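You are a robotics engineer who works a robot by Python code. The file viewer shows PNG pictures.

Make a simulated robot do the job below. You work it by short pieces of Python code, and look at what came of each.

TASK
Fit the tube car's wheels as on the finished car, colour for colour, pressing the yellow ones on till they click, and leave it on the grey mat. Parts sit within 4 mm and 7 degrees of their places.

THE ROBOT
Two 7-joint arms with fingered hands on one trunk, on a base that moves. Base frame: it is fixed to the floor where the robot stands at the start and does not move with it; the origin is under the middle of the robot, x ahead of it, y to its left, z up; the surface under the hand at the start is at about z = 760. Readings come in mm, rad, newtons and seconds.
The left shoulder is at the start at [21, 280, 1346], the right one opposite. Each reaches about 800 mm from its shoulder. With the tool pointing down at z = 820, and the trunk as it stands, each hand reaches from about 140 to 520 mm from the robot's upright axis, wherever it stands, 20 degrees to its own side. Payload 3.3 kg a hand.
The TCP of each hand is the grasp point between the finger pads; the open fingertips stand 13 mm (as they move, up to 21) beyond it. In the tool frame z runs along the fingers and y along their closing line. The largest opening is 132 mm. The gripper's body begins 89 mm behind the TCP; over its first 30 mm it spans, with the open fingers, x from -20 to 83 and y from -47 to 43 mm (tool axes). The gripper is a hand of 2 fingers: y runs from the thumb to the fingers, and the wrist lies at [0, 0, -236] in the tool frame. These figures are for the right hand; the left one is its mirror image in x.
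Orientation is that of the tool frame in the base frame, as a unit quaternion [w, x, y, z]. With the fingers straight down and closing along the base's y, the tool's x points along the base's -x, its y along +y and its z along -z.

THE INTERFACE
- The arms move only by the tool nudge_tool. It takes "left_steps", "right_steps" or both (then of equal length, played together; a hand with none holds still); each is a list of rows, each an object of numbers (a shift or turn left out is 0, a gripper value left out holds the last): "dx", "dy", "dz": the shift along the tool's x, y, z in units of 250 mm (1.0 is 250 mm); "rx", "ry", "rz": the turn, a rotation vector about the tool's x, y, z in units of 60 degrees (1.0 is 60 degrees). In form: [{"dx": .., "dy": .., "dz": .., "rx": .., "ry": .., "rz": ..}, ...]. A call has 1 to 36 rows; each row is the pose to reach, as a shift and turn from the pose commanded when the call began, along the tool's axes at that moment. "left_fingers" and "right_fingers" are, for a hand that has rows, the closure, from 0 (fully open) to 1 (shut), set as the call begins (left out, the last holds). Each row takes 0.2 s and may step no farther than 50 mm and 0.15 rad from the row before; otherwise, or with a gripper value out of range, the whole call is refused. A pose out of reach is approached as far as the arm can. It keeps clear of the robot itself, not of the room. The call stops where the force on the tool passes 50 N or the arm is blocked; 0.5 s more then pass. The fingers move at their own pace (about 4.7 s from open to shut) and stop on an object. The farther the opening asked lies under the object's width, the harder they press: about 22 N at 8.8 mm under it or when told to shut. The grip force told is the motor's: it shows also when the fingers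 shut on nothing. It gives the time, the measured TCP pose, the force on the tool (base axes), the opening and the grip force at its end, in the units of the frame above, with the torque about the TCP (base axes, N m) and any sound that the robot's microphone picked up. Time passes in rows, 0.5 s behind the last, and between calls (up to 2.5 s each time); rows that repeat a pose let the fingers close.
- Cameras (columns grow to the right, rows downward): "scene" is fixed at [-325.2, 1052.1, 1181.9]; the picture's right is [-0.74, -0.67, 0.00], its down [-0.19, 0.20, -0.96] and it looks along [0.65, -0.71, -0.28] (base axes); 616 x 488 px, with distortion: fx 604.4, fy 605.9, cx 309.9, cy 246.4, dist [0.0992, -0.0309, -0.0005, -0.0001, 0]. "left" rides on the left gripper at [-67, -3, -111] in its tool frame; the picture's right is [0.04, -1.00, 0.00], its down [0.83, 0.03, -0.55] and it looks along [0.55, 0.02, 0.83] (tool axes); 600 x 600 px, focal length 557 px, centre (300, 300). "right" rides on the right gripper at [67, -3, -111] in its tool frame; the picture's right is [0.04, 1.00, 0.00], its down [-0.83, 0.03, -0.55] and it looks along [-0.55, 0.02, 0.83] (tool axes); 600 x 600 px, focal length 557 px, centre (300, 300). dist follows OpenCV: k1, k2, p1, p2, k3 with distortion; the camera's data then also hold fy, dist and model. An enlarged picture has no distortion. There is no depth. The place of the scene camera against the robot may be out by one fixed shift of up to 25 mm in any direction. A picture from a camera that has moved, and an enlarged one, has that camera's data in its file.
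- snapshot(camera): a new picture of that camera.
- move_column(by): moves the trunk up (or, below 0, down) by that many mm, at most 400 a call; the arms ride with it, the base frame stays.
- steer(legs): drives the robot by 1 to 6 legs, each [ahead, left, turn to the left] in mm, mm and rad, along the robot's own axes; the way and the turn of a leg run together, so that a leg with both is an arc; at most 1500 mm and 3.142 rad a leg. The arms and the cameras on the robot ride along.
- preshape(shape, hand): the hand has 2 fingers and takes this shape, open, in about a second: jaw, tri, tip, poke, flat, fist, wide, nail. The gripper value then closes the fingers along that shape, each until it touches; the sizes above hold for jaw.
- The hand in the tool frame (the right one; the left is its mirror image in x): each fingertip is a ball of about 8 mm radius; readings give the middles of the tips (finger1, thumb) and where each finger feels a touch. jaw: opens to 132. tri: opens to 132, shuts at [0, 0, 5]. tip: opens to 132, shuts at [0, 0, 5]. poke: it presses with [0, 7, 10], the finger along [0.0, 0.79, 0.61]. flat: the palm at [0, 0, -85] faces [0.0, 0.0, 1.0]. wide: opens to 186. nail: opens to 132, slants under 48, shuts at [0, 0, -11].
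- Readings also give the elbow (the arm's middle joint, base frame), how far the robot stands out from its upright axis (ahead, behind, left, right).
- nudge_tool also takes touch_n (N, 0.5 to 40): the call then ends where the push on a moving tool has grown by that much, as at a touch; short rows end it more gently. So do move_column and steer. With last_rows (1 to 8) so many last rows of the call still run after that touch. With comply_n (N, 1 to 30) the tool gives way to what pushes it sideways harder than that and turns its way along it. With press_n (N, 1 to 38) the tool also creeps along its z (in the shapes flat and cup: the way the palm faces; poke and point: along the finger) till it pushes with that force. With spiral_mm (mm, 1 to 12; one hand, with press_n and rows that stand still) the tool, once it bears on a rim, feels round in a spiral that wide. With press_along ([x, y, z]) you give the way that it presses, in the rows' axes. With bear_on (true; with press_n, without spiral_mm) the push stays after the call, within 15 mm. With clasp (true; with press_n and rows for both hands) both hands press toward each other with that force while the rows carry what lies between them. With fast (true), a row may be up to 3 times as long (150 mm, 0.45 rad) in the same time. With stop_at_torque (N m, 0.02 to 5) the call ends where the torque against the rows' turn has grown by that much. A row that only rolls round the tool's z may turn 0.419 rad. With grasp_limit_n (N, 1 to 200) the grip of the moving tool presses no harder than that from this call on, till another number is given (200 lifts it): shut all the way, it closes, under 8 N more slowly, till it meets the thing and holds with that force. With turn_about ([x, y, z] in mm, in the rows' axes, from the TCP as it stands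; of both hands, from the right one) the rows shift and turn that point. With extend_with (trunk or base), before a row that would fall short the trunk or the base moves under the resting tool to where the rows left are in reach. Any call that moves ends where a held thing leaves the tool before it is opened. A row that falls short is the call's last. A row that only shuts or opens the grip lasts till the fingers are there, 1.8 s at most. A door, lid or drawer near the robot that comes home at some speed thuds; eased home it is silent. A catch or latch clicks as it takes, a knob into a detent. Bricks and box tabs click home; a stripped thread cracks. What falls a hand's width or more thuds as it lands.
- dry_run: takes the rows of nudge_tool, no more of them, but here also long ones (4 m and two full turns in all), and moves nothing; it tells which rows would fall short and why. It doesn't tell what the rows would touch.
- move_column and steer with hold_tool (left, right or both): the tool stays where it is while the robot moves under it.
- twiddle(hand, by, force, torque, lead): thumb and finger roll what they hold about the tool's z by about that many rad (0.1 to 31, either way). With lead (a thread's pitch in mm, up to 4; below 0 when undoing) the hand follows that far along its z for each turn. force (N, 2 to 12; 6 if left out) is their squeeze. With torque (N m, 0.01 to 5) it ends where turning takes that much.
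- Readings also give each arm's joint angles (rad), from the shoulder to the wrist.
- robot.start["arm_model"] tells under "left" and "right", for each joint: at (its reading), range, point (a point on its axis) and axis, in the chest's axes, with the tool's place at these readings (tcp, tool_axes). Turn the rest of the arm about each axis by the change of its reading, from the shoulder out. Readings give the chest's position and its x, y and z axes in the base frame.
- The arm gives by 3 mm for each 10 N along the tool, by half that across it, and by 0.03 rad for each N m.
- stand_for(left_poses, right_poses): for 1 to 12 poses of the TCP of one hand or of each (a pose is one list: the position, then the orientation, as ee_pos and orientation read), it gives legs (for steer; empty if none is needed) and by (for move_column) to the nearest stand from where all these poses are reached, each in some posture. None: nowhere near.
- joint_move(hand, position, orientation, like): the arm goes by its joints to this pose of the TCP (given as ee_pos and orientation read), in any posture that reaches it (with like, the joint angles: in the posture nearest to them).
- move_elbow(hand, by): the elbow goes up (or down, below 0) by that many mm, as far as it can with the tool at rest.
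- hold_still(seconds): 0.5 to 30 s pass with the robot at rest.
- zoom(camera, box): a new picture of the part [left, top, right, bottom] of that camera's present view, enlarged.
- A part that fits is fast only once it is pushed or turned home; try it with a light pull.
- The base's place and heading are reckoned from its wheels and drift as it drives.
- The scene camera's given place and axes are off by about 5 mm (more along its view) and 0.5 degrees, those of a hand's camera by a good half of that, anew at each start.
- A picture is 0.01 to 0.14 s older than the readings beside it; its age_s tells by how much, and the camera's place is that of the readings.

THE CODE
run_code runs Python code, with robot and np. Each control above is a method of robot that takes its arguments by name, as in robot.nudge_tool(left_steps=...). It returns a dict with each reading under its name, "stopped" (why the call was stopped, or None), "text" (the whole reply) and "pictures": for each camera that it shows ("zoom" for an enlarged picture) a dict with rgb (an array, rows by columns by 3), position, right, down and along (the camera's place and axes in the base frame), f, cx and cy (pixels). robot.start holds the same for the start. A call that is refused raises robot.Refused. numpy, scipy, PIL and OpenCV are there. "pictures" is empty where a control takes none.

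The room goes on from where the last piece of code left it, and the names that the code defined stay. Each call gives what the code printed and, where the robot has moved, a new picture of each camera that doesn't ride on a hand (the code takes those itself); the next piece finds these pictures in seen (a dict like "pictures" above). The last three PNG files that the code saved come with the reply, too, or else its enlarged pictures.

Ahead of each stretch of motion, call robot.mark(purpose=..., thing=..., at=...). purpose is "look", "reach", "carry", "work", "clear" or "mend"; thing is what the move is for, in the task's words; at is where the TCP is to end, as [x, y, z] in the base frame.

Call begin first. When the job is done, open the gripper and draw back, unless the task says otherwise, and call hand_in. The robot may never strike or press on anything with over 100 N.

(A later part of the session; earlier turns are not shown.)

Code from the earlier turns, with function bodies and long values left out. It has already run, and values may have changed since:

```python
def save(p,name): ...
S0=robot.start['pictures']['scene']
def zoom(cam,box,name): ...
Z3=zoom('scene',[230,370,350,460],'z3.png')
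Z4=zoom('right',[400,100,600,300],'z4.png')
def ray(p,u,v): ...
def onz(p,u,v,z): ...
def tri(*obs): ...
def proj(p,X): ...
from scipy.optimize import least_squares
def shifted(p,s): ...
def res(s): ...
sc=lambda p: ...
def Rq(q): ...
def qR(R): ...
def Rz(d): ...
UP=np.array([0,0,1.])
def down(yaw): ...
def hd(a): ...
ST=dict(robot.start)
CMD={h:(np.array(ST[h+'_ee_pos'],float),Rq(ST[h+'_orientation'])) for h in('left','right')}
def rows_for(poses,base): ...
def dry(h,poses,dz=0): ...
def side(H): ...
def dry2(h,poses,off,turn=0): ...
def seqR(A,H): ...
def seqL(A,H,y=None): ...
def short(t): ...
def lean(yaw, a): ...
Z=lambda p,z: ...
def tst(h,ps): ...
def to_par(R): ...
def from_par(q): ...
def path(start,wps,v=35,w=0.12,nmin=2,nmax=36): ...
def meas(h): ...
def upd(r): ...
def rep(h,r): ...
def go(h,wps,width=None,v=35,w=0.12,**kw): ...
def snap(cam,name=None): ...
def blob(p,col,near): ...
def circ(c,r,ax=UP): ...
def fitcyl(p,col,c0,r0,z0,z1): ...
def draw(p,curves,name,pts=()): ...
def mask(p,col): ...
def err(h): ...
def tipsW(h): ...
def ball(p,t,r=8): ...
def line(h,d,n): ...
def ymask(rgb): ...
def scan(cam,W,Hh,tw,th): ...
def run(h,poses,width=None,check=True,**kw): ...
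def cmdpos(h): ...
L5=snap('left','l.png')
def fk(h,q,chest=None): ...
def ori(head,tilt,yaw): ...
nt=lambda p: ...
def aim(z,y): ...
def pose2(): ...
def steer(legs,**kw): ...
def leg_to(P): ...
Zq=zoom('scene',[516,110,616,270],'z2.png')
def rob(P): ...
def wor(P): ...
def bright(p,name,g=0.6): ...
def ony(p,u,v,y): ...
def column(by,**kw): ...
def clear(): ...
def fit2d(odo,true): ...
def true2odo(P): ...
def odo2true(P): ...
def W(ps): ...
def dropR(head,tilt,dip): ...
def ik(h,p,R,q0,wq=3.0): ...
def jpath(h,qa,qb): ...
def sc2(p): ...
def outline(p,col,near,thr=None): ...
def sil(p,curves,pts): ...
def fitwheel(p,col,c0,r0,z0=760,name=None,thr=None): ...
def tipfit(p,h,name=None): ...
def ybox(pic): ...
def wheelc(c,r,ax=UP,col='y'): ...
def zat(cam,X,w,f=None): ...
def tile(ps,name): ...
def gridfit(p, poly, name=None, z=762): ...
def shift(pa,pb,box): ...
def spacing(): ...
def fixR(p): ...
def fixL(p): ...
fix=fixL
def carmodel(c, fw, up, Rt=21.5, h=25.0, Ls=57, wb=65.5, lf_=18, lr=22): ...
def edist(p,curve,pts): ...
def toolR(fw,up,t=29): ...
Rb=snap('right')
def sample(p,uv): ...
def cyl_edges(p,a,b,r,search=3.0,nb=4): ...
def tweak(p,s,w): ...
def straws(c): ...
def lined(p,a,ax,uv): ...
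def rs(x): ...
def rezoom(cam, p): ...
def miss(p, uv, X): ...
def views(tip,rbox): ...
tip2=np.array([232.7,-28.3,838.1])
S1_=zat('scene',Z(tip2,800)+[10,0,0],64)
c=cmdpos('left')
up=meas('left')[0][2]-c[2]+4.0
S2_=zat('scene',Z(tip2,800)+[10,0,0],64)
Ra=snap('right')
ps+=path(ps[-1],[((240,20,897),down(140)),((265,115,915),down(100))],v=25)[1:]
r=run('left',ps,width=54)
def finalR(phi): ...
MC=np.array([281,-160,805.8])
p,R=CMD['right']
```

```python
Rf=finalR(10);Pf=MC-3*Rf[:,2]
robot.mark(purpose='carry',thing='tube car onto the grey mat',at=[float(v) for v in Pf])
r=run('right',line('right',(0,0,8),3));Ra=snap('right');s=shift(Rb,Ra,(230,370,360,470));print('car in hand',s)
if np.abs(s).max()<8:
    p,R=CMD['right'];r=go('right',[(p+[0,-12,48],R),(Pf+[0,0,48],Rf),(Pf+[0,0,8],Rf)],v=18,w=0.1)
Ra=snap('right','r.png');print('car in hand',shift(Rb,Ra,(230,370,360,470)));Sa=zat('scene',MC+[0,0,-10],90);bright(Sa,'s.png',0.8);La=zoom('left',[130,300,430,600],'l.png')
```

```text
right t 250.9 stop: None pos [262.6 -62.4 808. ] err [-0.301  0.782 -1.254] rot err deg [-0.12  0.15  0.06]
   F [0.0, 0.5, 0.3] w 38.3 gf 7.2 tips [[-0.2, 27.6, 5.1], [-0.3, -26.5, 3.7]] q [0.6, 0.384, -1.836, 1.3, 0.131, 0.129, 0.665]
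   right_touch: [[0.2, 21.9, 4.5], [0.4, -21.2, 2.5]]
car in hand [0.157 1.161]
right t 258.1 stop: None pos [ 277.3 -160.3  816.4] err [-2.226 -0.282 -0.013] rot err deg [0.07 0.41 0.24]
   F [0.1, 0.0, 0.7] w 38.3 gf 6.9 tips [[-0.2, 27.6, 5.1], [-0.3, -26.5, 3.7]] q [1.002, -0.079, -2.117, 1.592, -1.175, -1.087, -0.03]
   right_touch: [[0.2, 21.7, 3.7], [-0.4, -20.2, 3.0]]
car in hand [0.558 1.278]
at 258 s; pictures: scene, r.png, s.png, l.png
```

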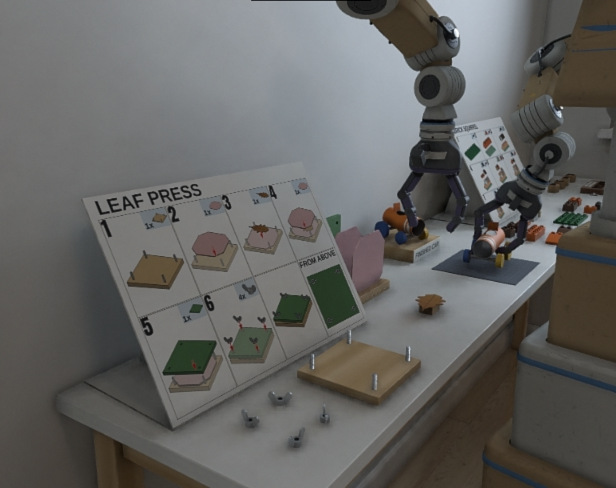

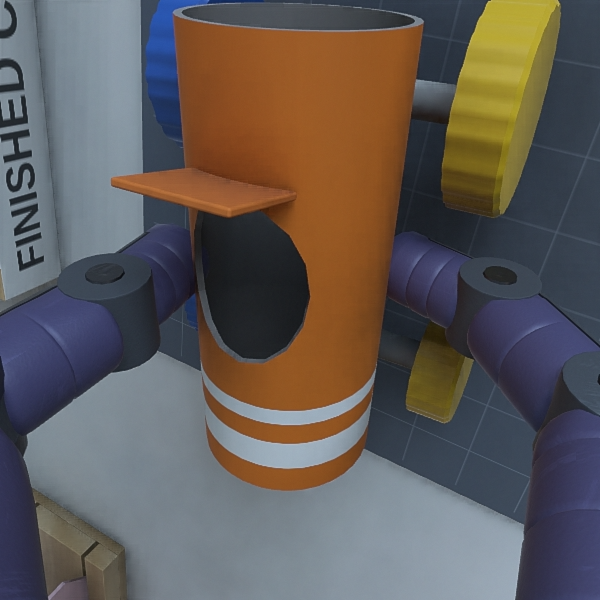

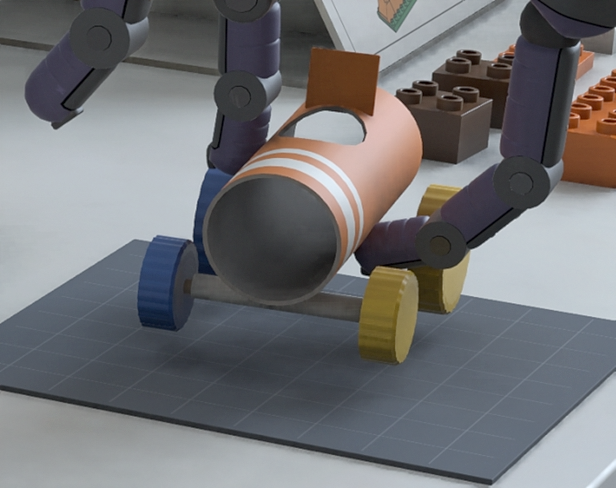

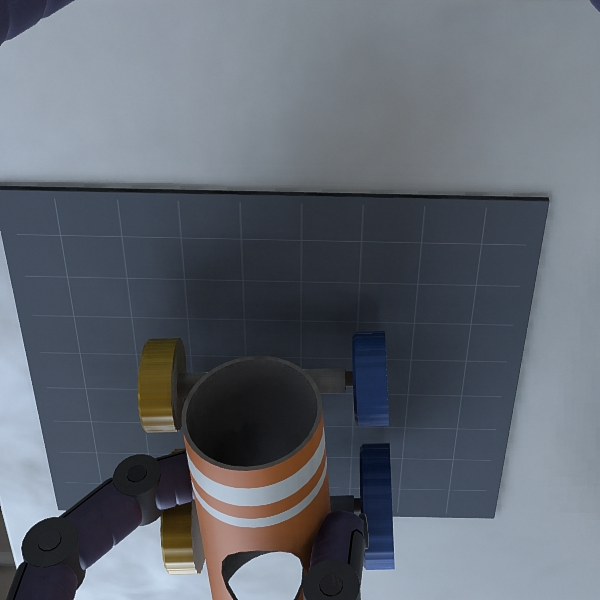

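```python
p,R=CMD['right']
r=run('right',[(p+[0,0,-z],R) for z in (2,4,5.5,6.5,7.3,8.1,8.9,9.7,10.5)],touch_n=1.6)
Ra=snap('right');print('car in hand',shift(Rb,Ra,(230,370,360,470)));Sa=zat('scene',MC+[0,0,-10],90);bright(Sa,'s.png',0.8);La=zoom('left',[130,300,430,600],'l.png')
```

```text
right t 260.8 stop: stopped in row 9 (right hand): the force on the tool changed by as much as was asked; the commanded pose now lies on the row's line, as far along as the tool got pos [ 278.3 -160.2  806. ] err [0. 0. 0.] rot err deg [-0.    0.33  0.23]
   F [0.4, 0.5, 0.8] w 37.9 gf 7.3 tips [[-0.2, 27.6, 5.1], [-0.3, -26.5, 3.7]] q [0.997, -0.086, -2.154, 1.559, -1.098, -1.079, -0.077]
   right_touch: [[0.5, 21.7, 3.7], [-0.4, -20.8, 3.1]]
car in hand [0.151 1.678]
at 261 s; pictures: scene, s.png, l.png
```

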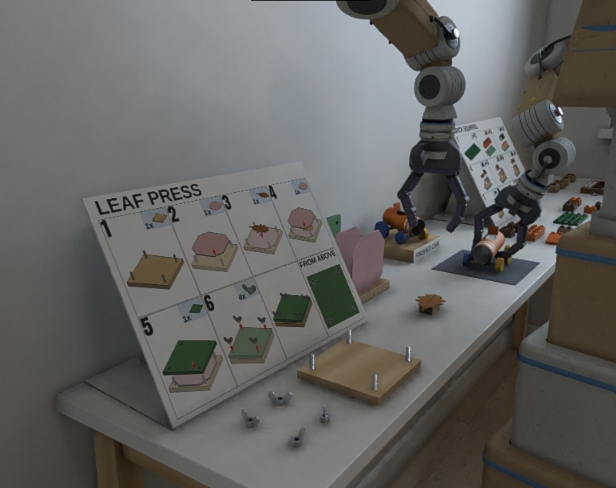

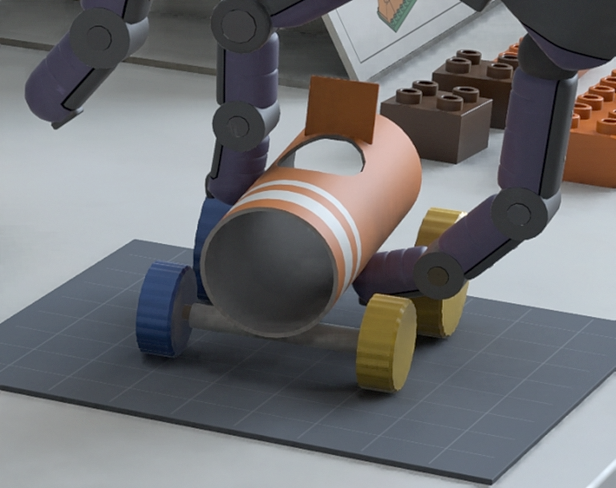

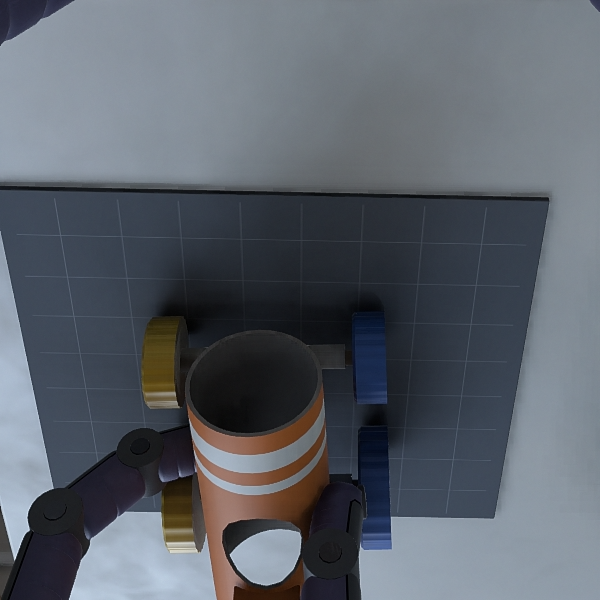

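```python
robot.mark(purpose='clear',thing='tube car',at=[250,-230,930])
p,R=CMD['right']
r=run('right',[(p,R)]*3,width=57)
Lb=robot.zoom(camera='left',box=[130,300,430,600])['pictures']['zoom'];s=shift(La,Lb,(200,325,400,440));print('car moved',s)
if np.abs(s).max()<8:
    r=go('right',[(p-45*R[:,2],R),(p-70*R[:,2]+[5,0,15],R),((250,-230,930),R)],v=16,width=80)
Lc2=zoom('left',[130,300,430,600],'l.png');print('car moved',shift(Lb,Lc2,(200,325,400,440)),'mat',shift(Lb,Lc2,(480,170,580,260)))
Ra=snap('right','r.png');Sa=zoom('scene',[360,180,560,330],'s.png')
```

```text
right t 262.2 stop: None pos [ 278.5 -160.2  805.6] err [ 0.2  0.  -0.4] rot err deg [-0.    0.33  0.23]
   F [0.7, -0.4, 0.0] w 56.8 gf 0.1 tips [[0.3, 36.0, 5.2], [0.0, -37.0, 5.5]] q [0.997, -0.086, -2.155, 1.559, -1.094, -1.077, -0.077]
car moved [0.027 0.129]
right t 266.6 stop: None pos [ 250.8 -228.5  929. ] err [ 0.8  1.5 -1. ] rot err deg [0.07 0.41 0.24]
   F [0.5, -0.1, -0.3] w 79.3 gf 0.2 tips [[0.2, 48.0, 5.0], [-0.1, -48.1, 5.4]] q [0.08, 0.421, -0.932, 2.311, -0.639, -1.751, -1.731]
car moved [ 0.637 -1.187] mat [ 0.879 -1.673]
at 267 s; pictures: scene, l.png, r.png, s.png
```

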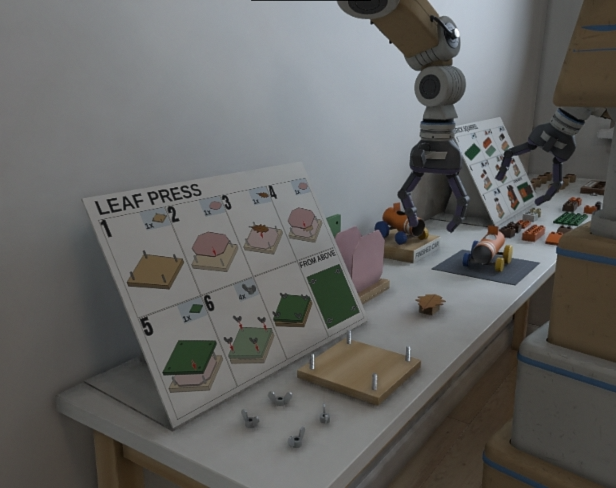

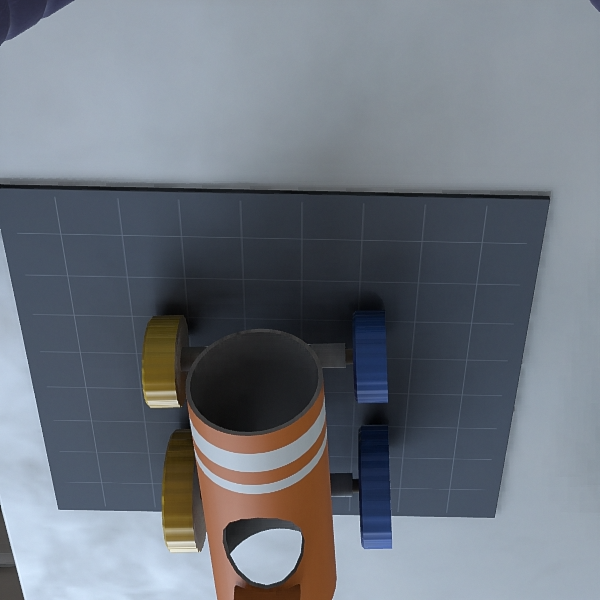

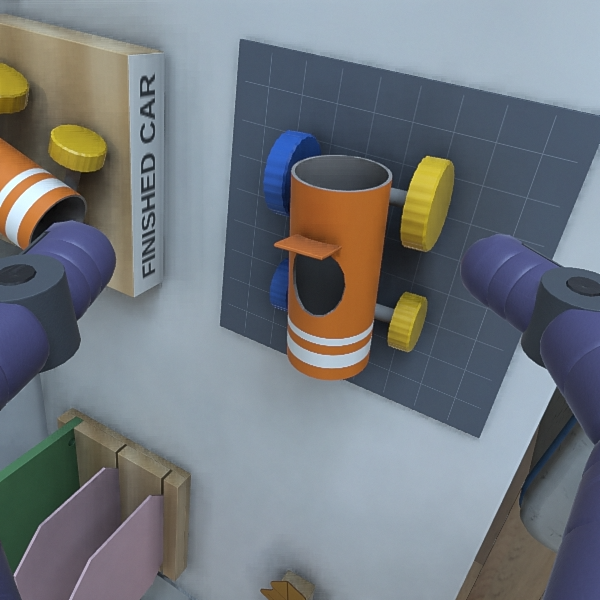

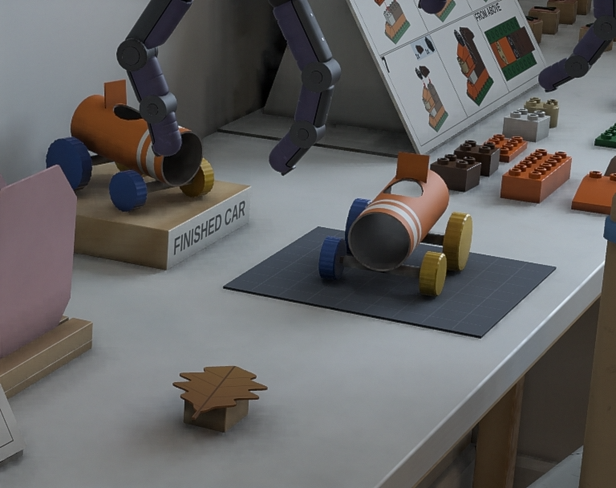

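```python
yo=onz(fixR(Z4),199,137,805);bo=onz(fix(L5),96,429,805);print('finished car width',np.linalg.norm(yo-bo))
print('our width',np.linalg.norm(onz(fix(Lc2),142,366,777)-onz(fix(Lc2),388,360,777)),np.linalg.norm(onz(fix(Lc2),161,498,783)-onz(fix(Lc2),391,494,783)))
S9=snap('scene');tile([S0,S9],'cmp.png')
Zn=robot.zoom(camera='scene',box=[230,370,350,460])['pictures']['zoom'];tile([Z3,Zn],'nuts.png')
Zq2=robot.zoom(camera='scene',box=[516,110,616,270])['pictures']['zoom'];tile([Zq,Zq2],'bricks.png')
```

```text
finished car width 80.24942496168252
our width 84.92775480137102 86.1995675582261
at 267 s; pictures: cmp.png, nuts.png, bricks.png
```

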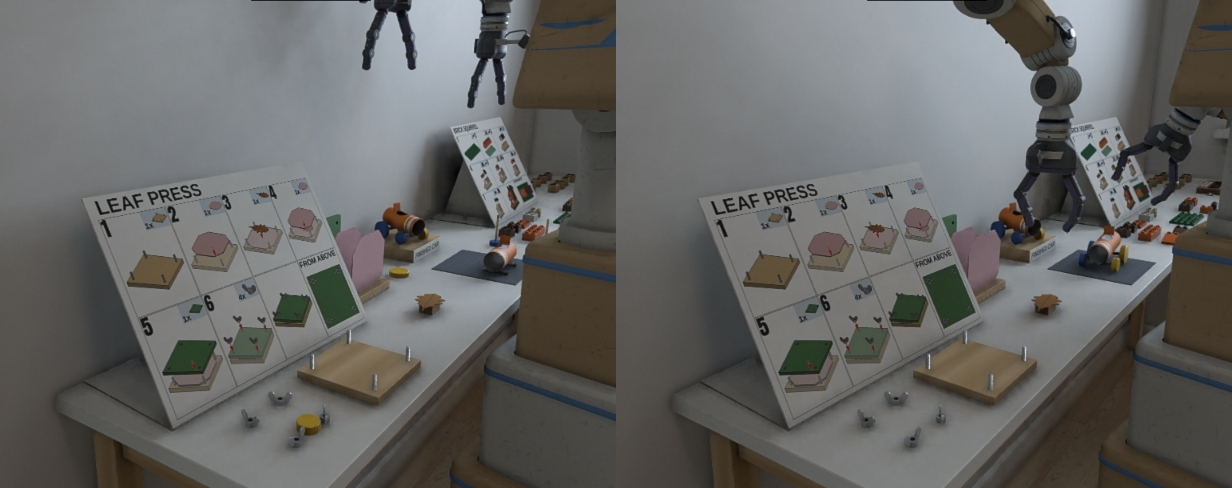

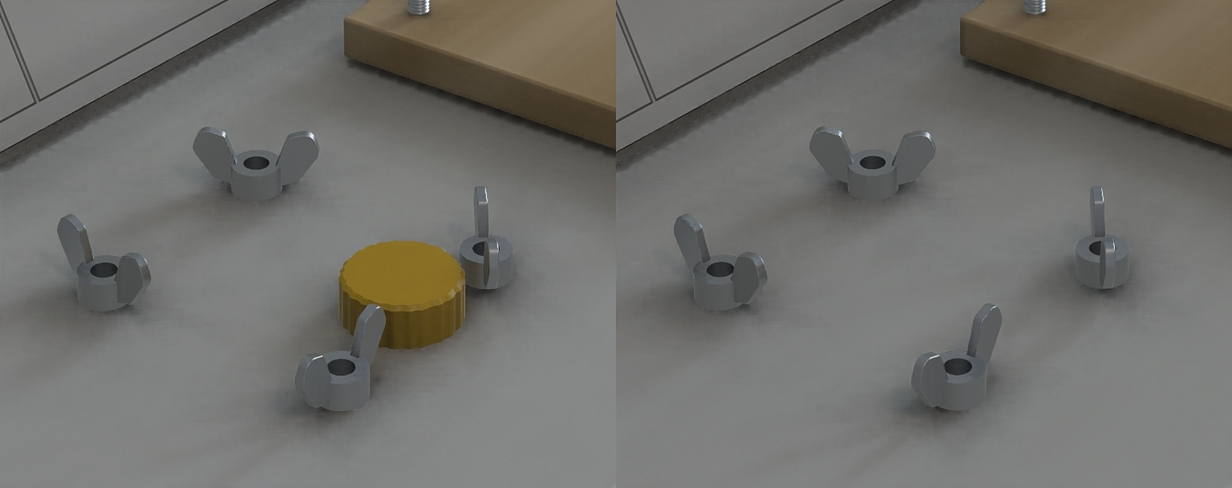

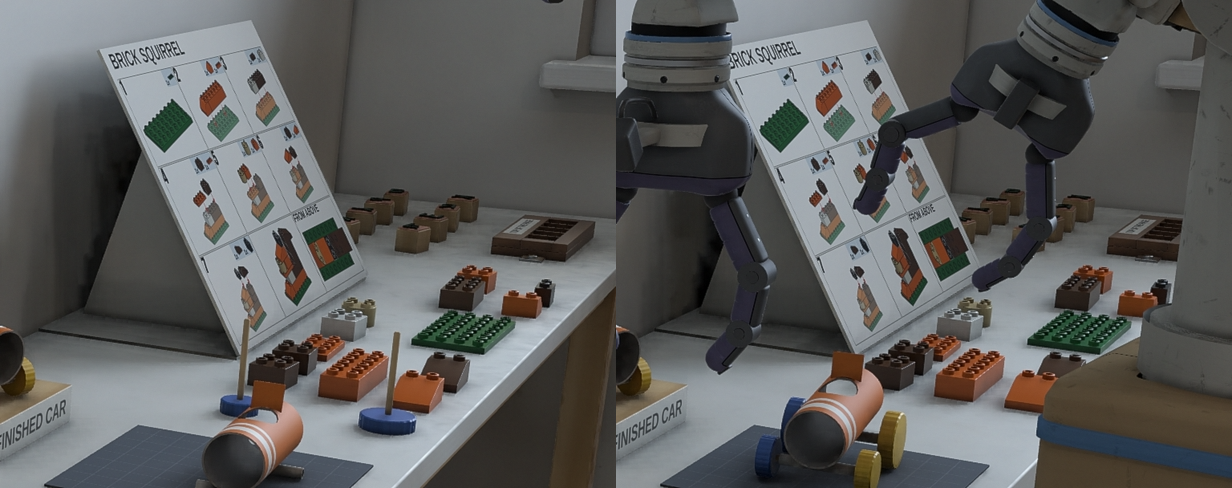

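```python
def axlefit(p,c0,head,z,r,ypts,bpts):
    def cv(x):
        c=np.array([x[0],x[1],z]);lf=hd(x[2]+90)
        return wheelc(c+(x[3]/2-12)*lf,r,lf),wheelc(c-x[3]/2*lf,r,lf)
    f=least_squares(lambda x:np.r_[sil(p,cv(x)[0],ypts),sil(p,cv(x)[1],bpts)],[c0[0],c0[1],head,82],loss='soft_l1');print(f.x,np.abs(f.fun).mean().round(2));return cv(f.x)[0]+cv(f.x)[1]
A_=lambda *a:np.array(a,float)
c1=axlefit(fix(Lc2),(275,-130),100,777,15,A_((142,366),(145,335),(152,317),(170,315),(183,316),(188,338),(148,405),(165,408),(179,407)),A_((354,312),(370,311),(384,312),(388,345),(388,400),(372,403),(356,402),(352,345)))
c2=axlefit(fix(Lc2),(286,-195),100,783,21,A_((161,498),(164,455),(172,431),(185,429),(166,545),(172,552),(196,552)),A_((362,426),(386,425),(390,460),(392,545),(376,549),(362,547),(358,470)))
c3=axlefit(fixR(Z4),(445,-125),167,805,15,A_((170,172),(180,122),(200,87),(220,74),(255,81),(268,110),(252,170),(222,205),(185,200)),A_((508,151),(523,156),(530,180),(520,225),(500,255),(478,269),(462,266)))
tile([draw(fix(Lc2),c1+c2,None),draw(fixR(Z4),c3,None)],'w.png')
```

```text
[ 276.644 -131.689  100.095   81.793] 0.6
[ 288.418 -196.145  100.131   81.841] 0.59
[ 444.565 -125.376  168.231   81.388] 1.09
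at 267 s; pictures: w.png
```

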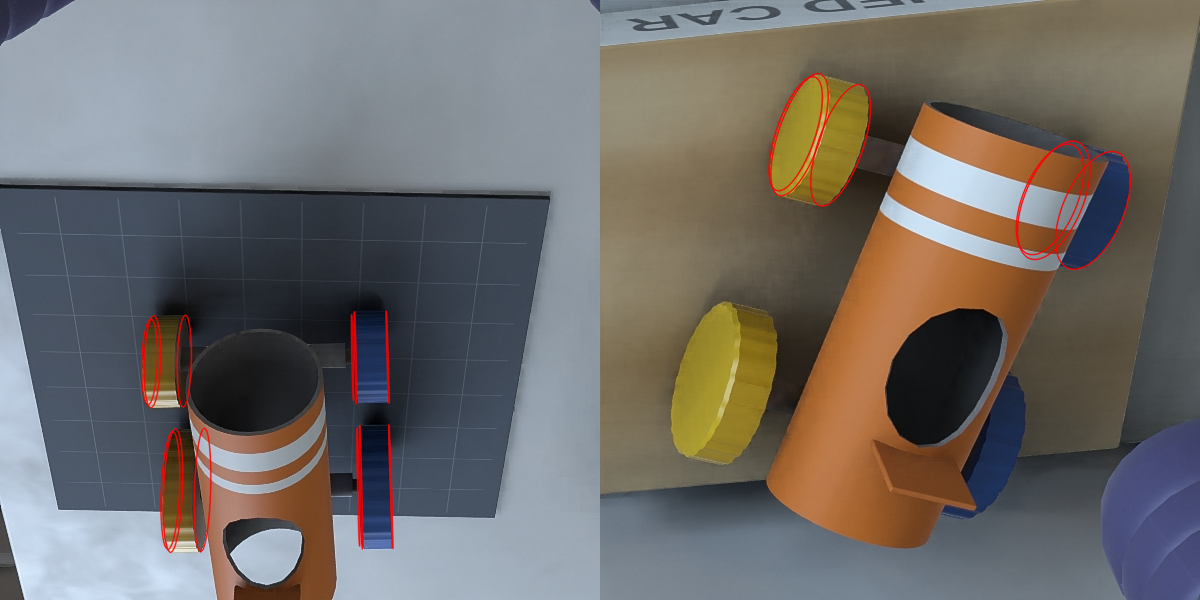

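Request:
hand_in()

```text
Handed in.
```

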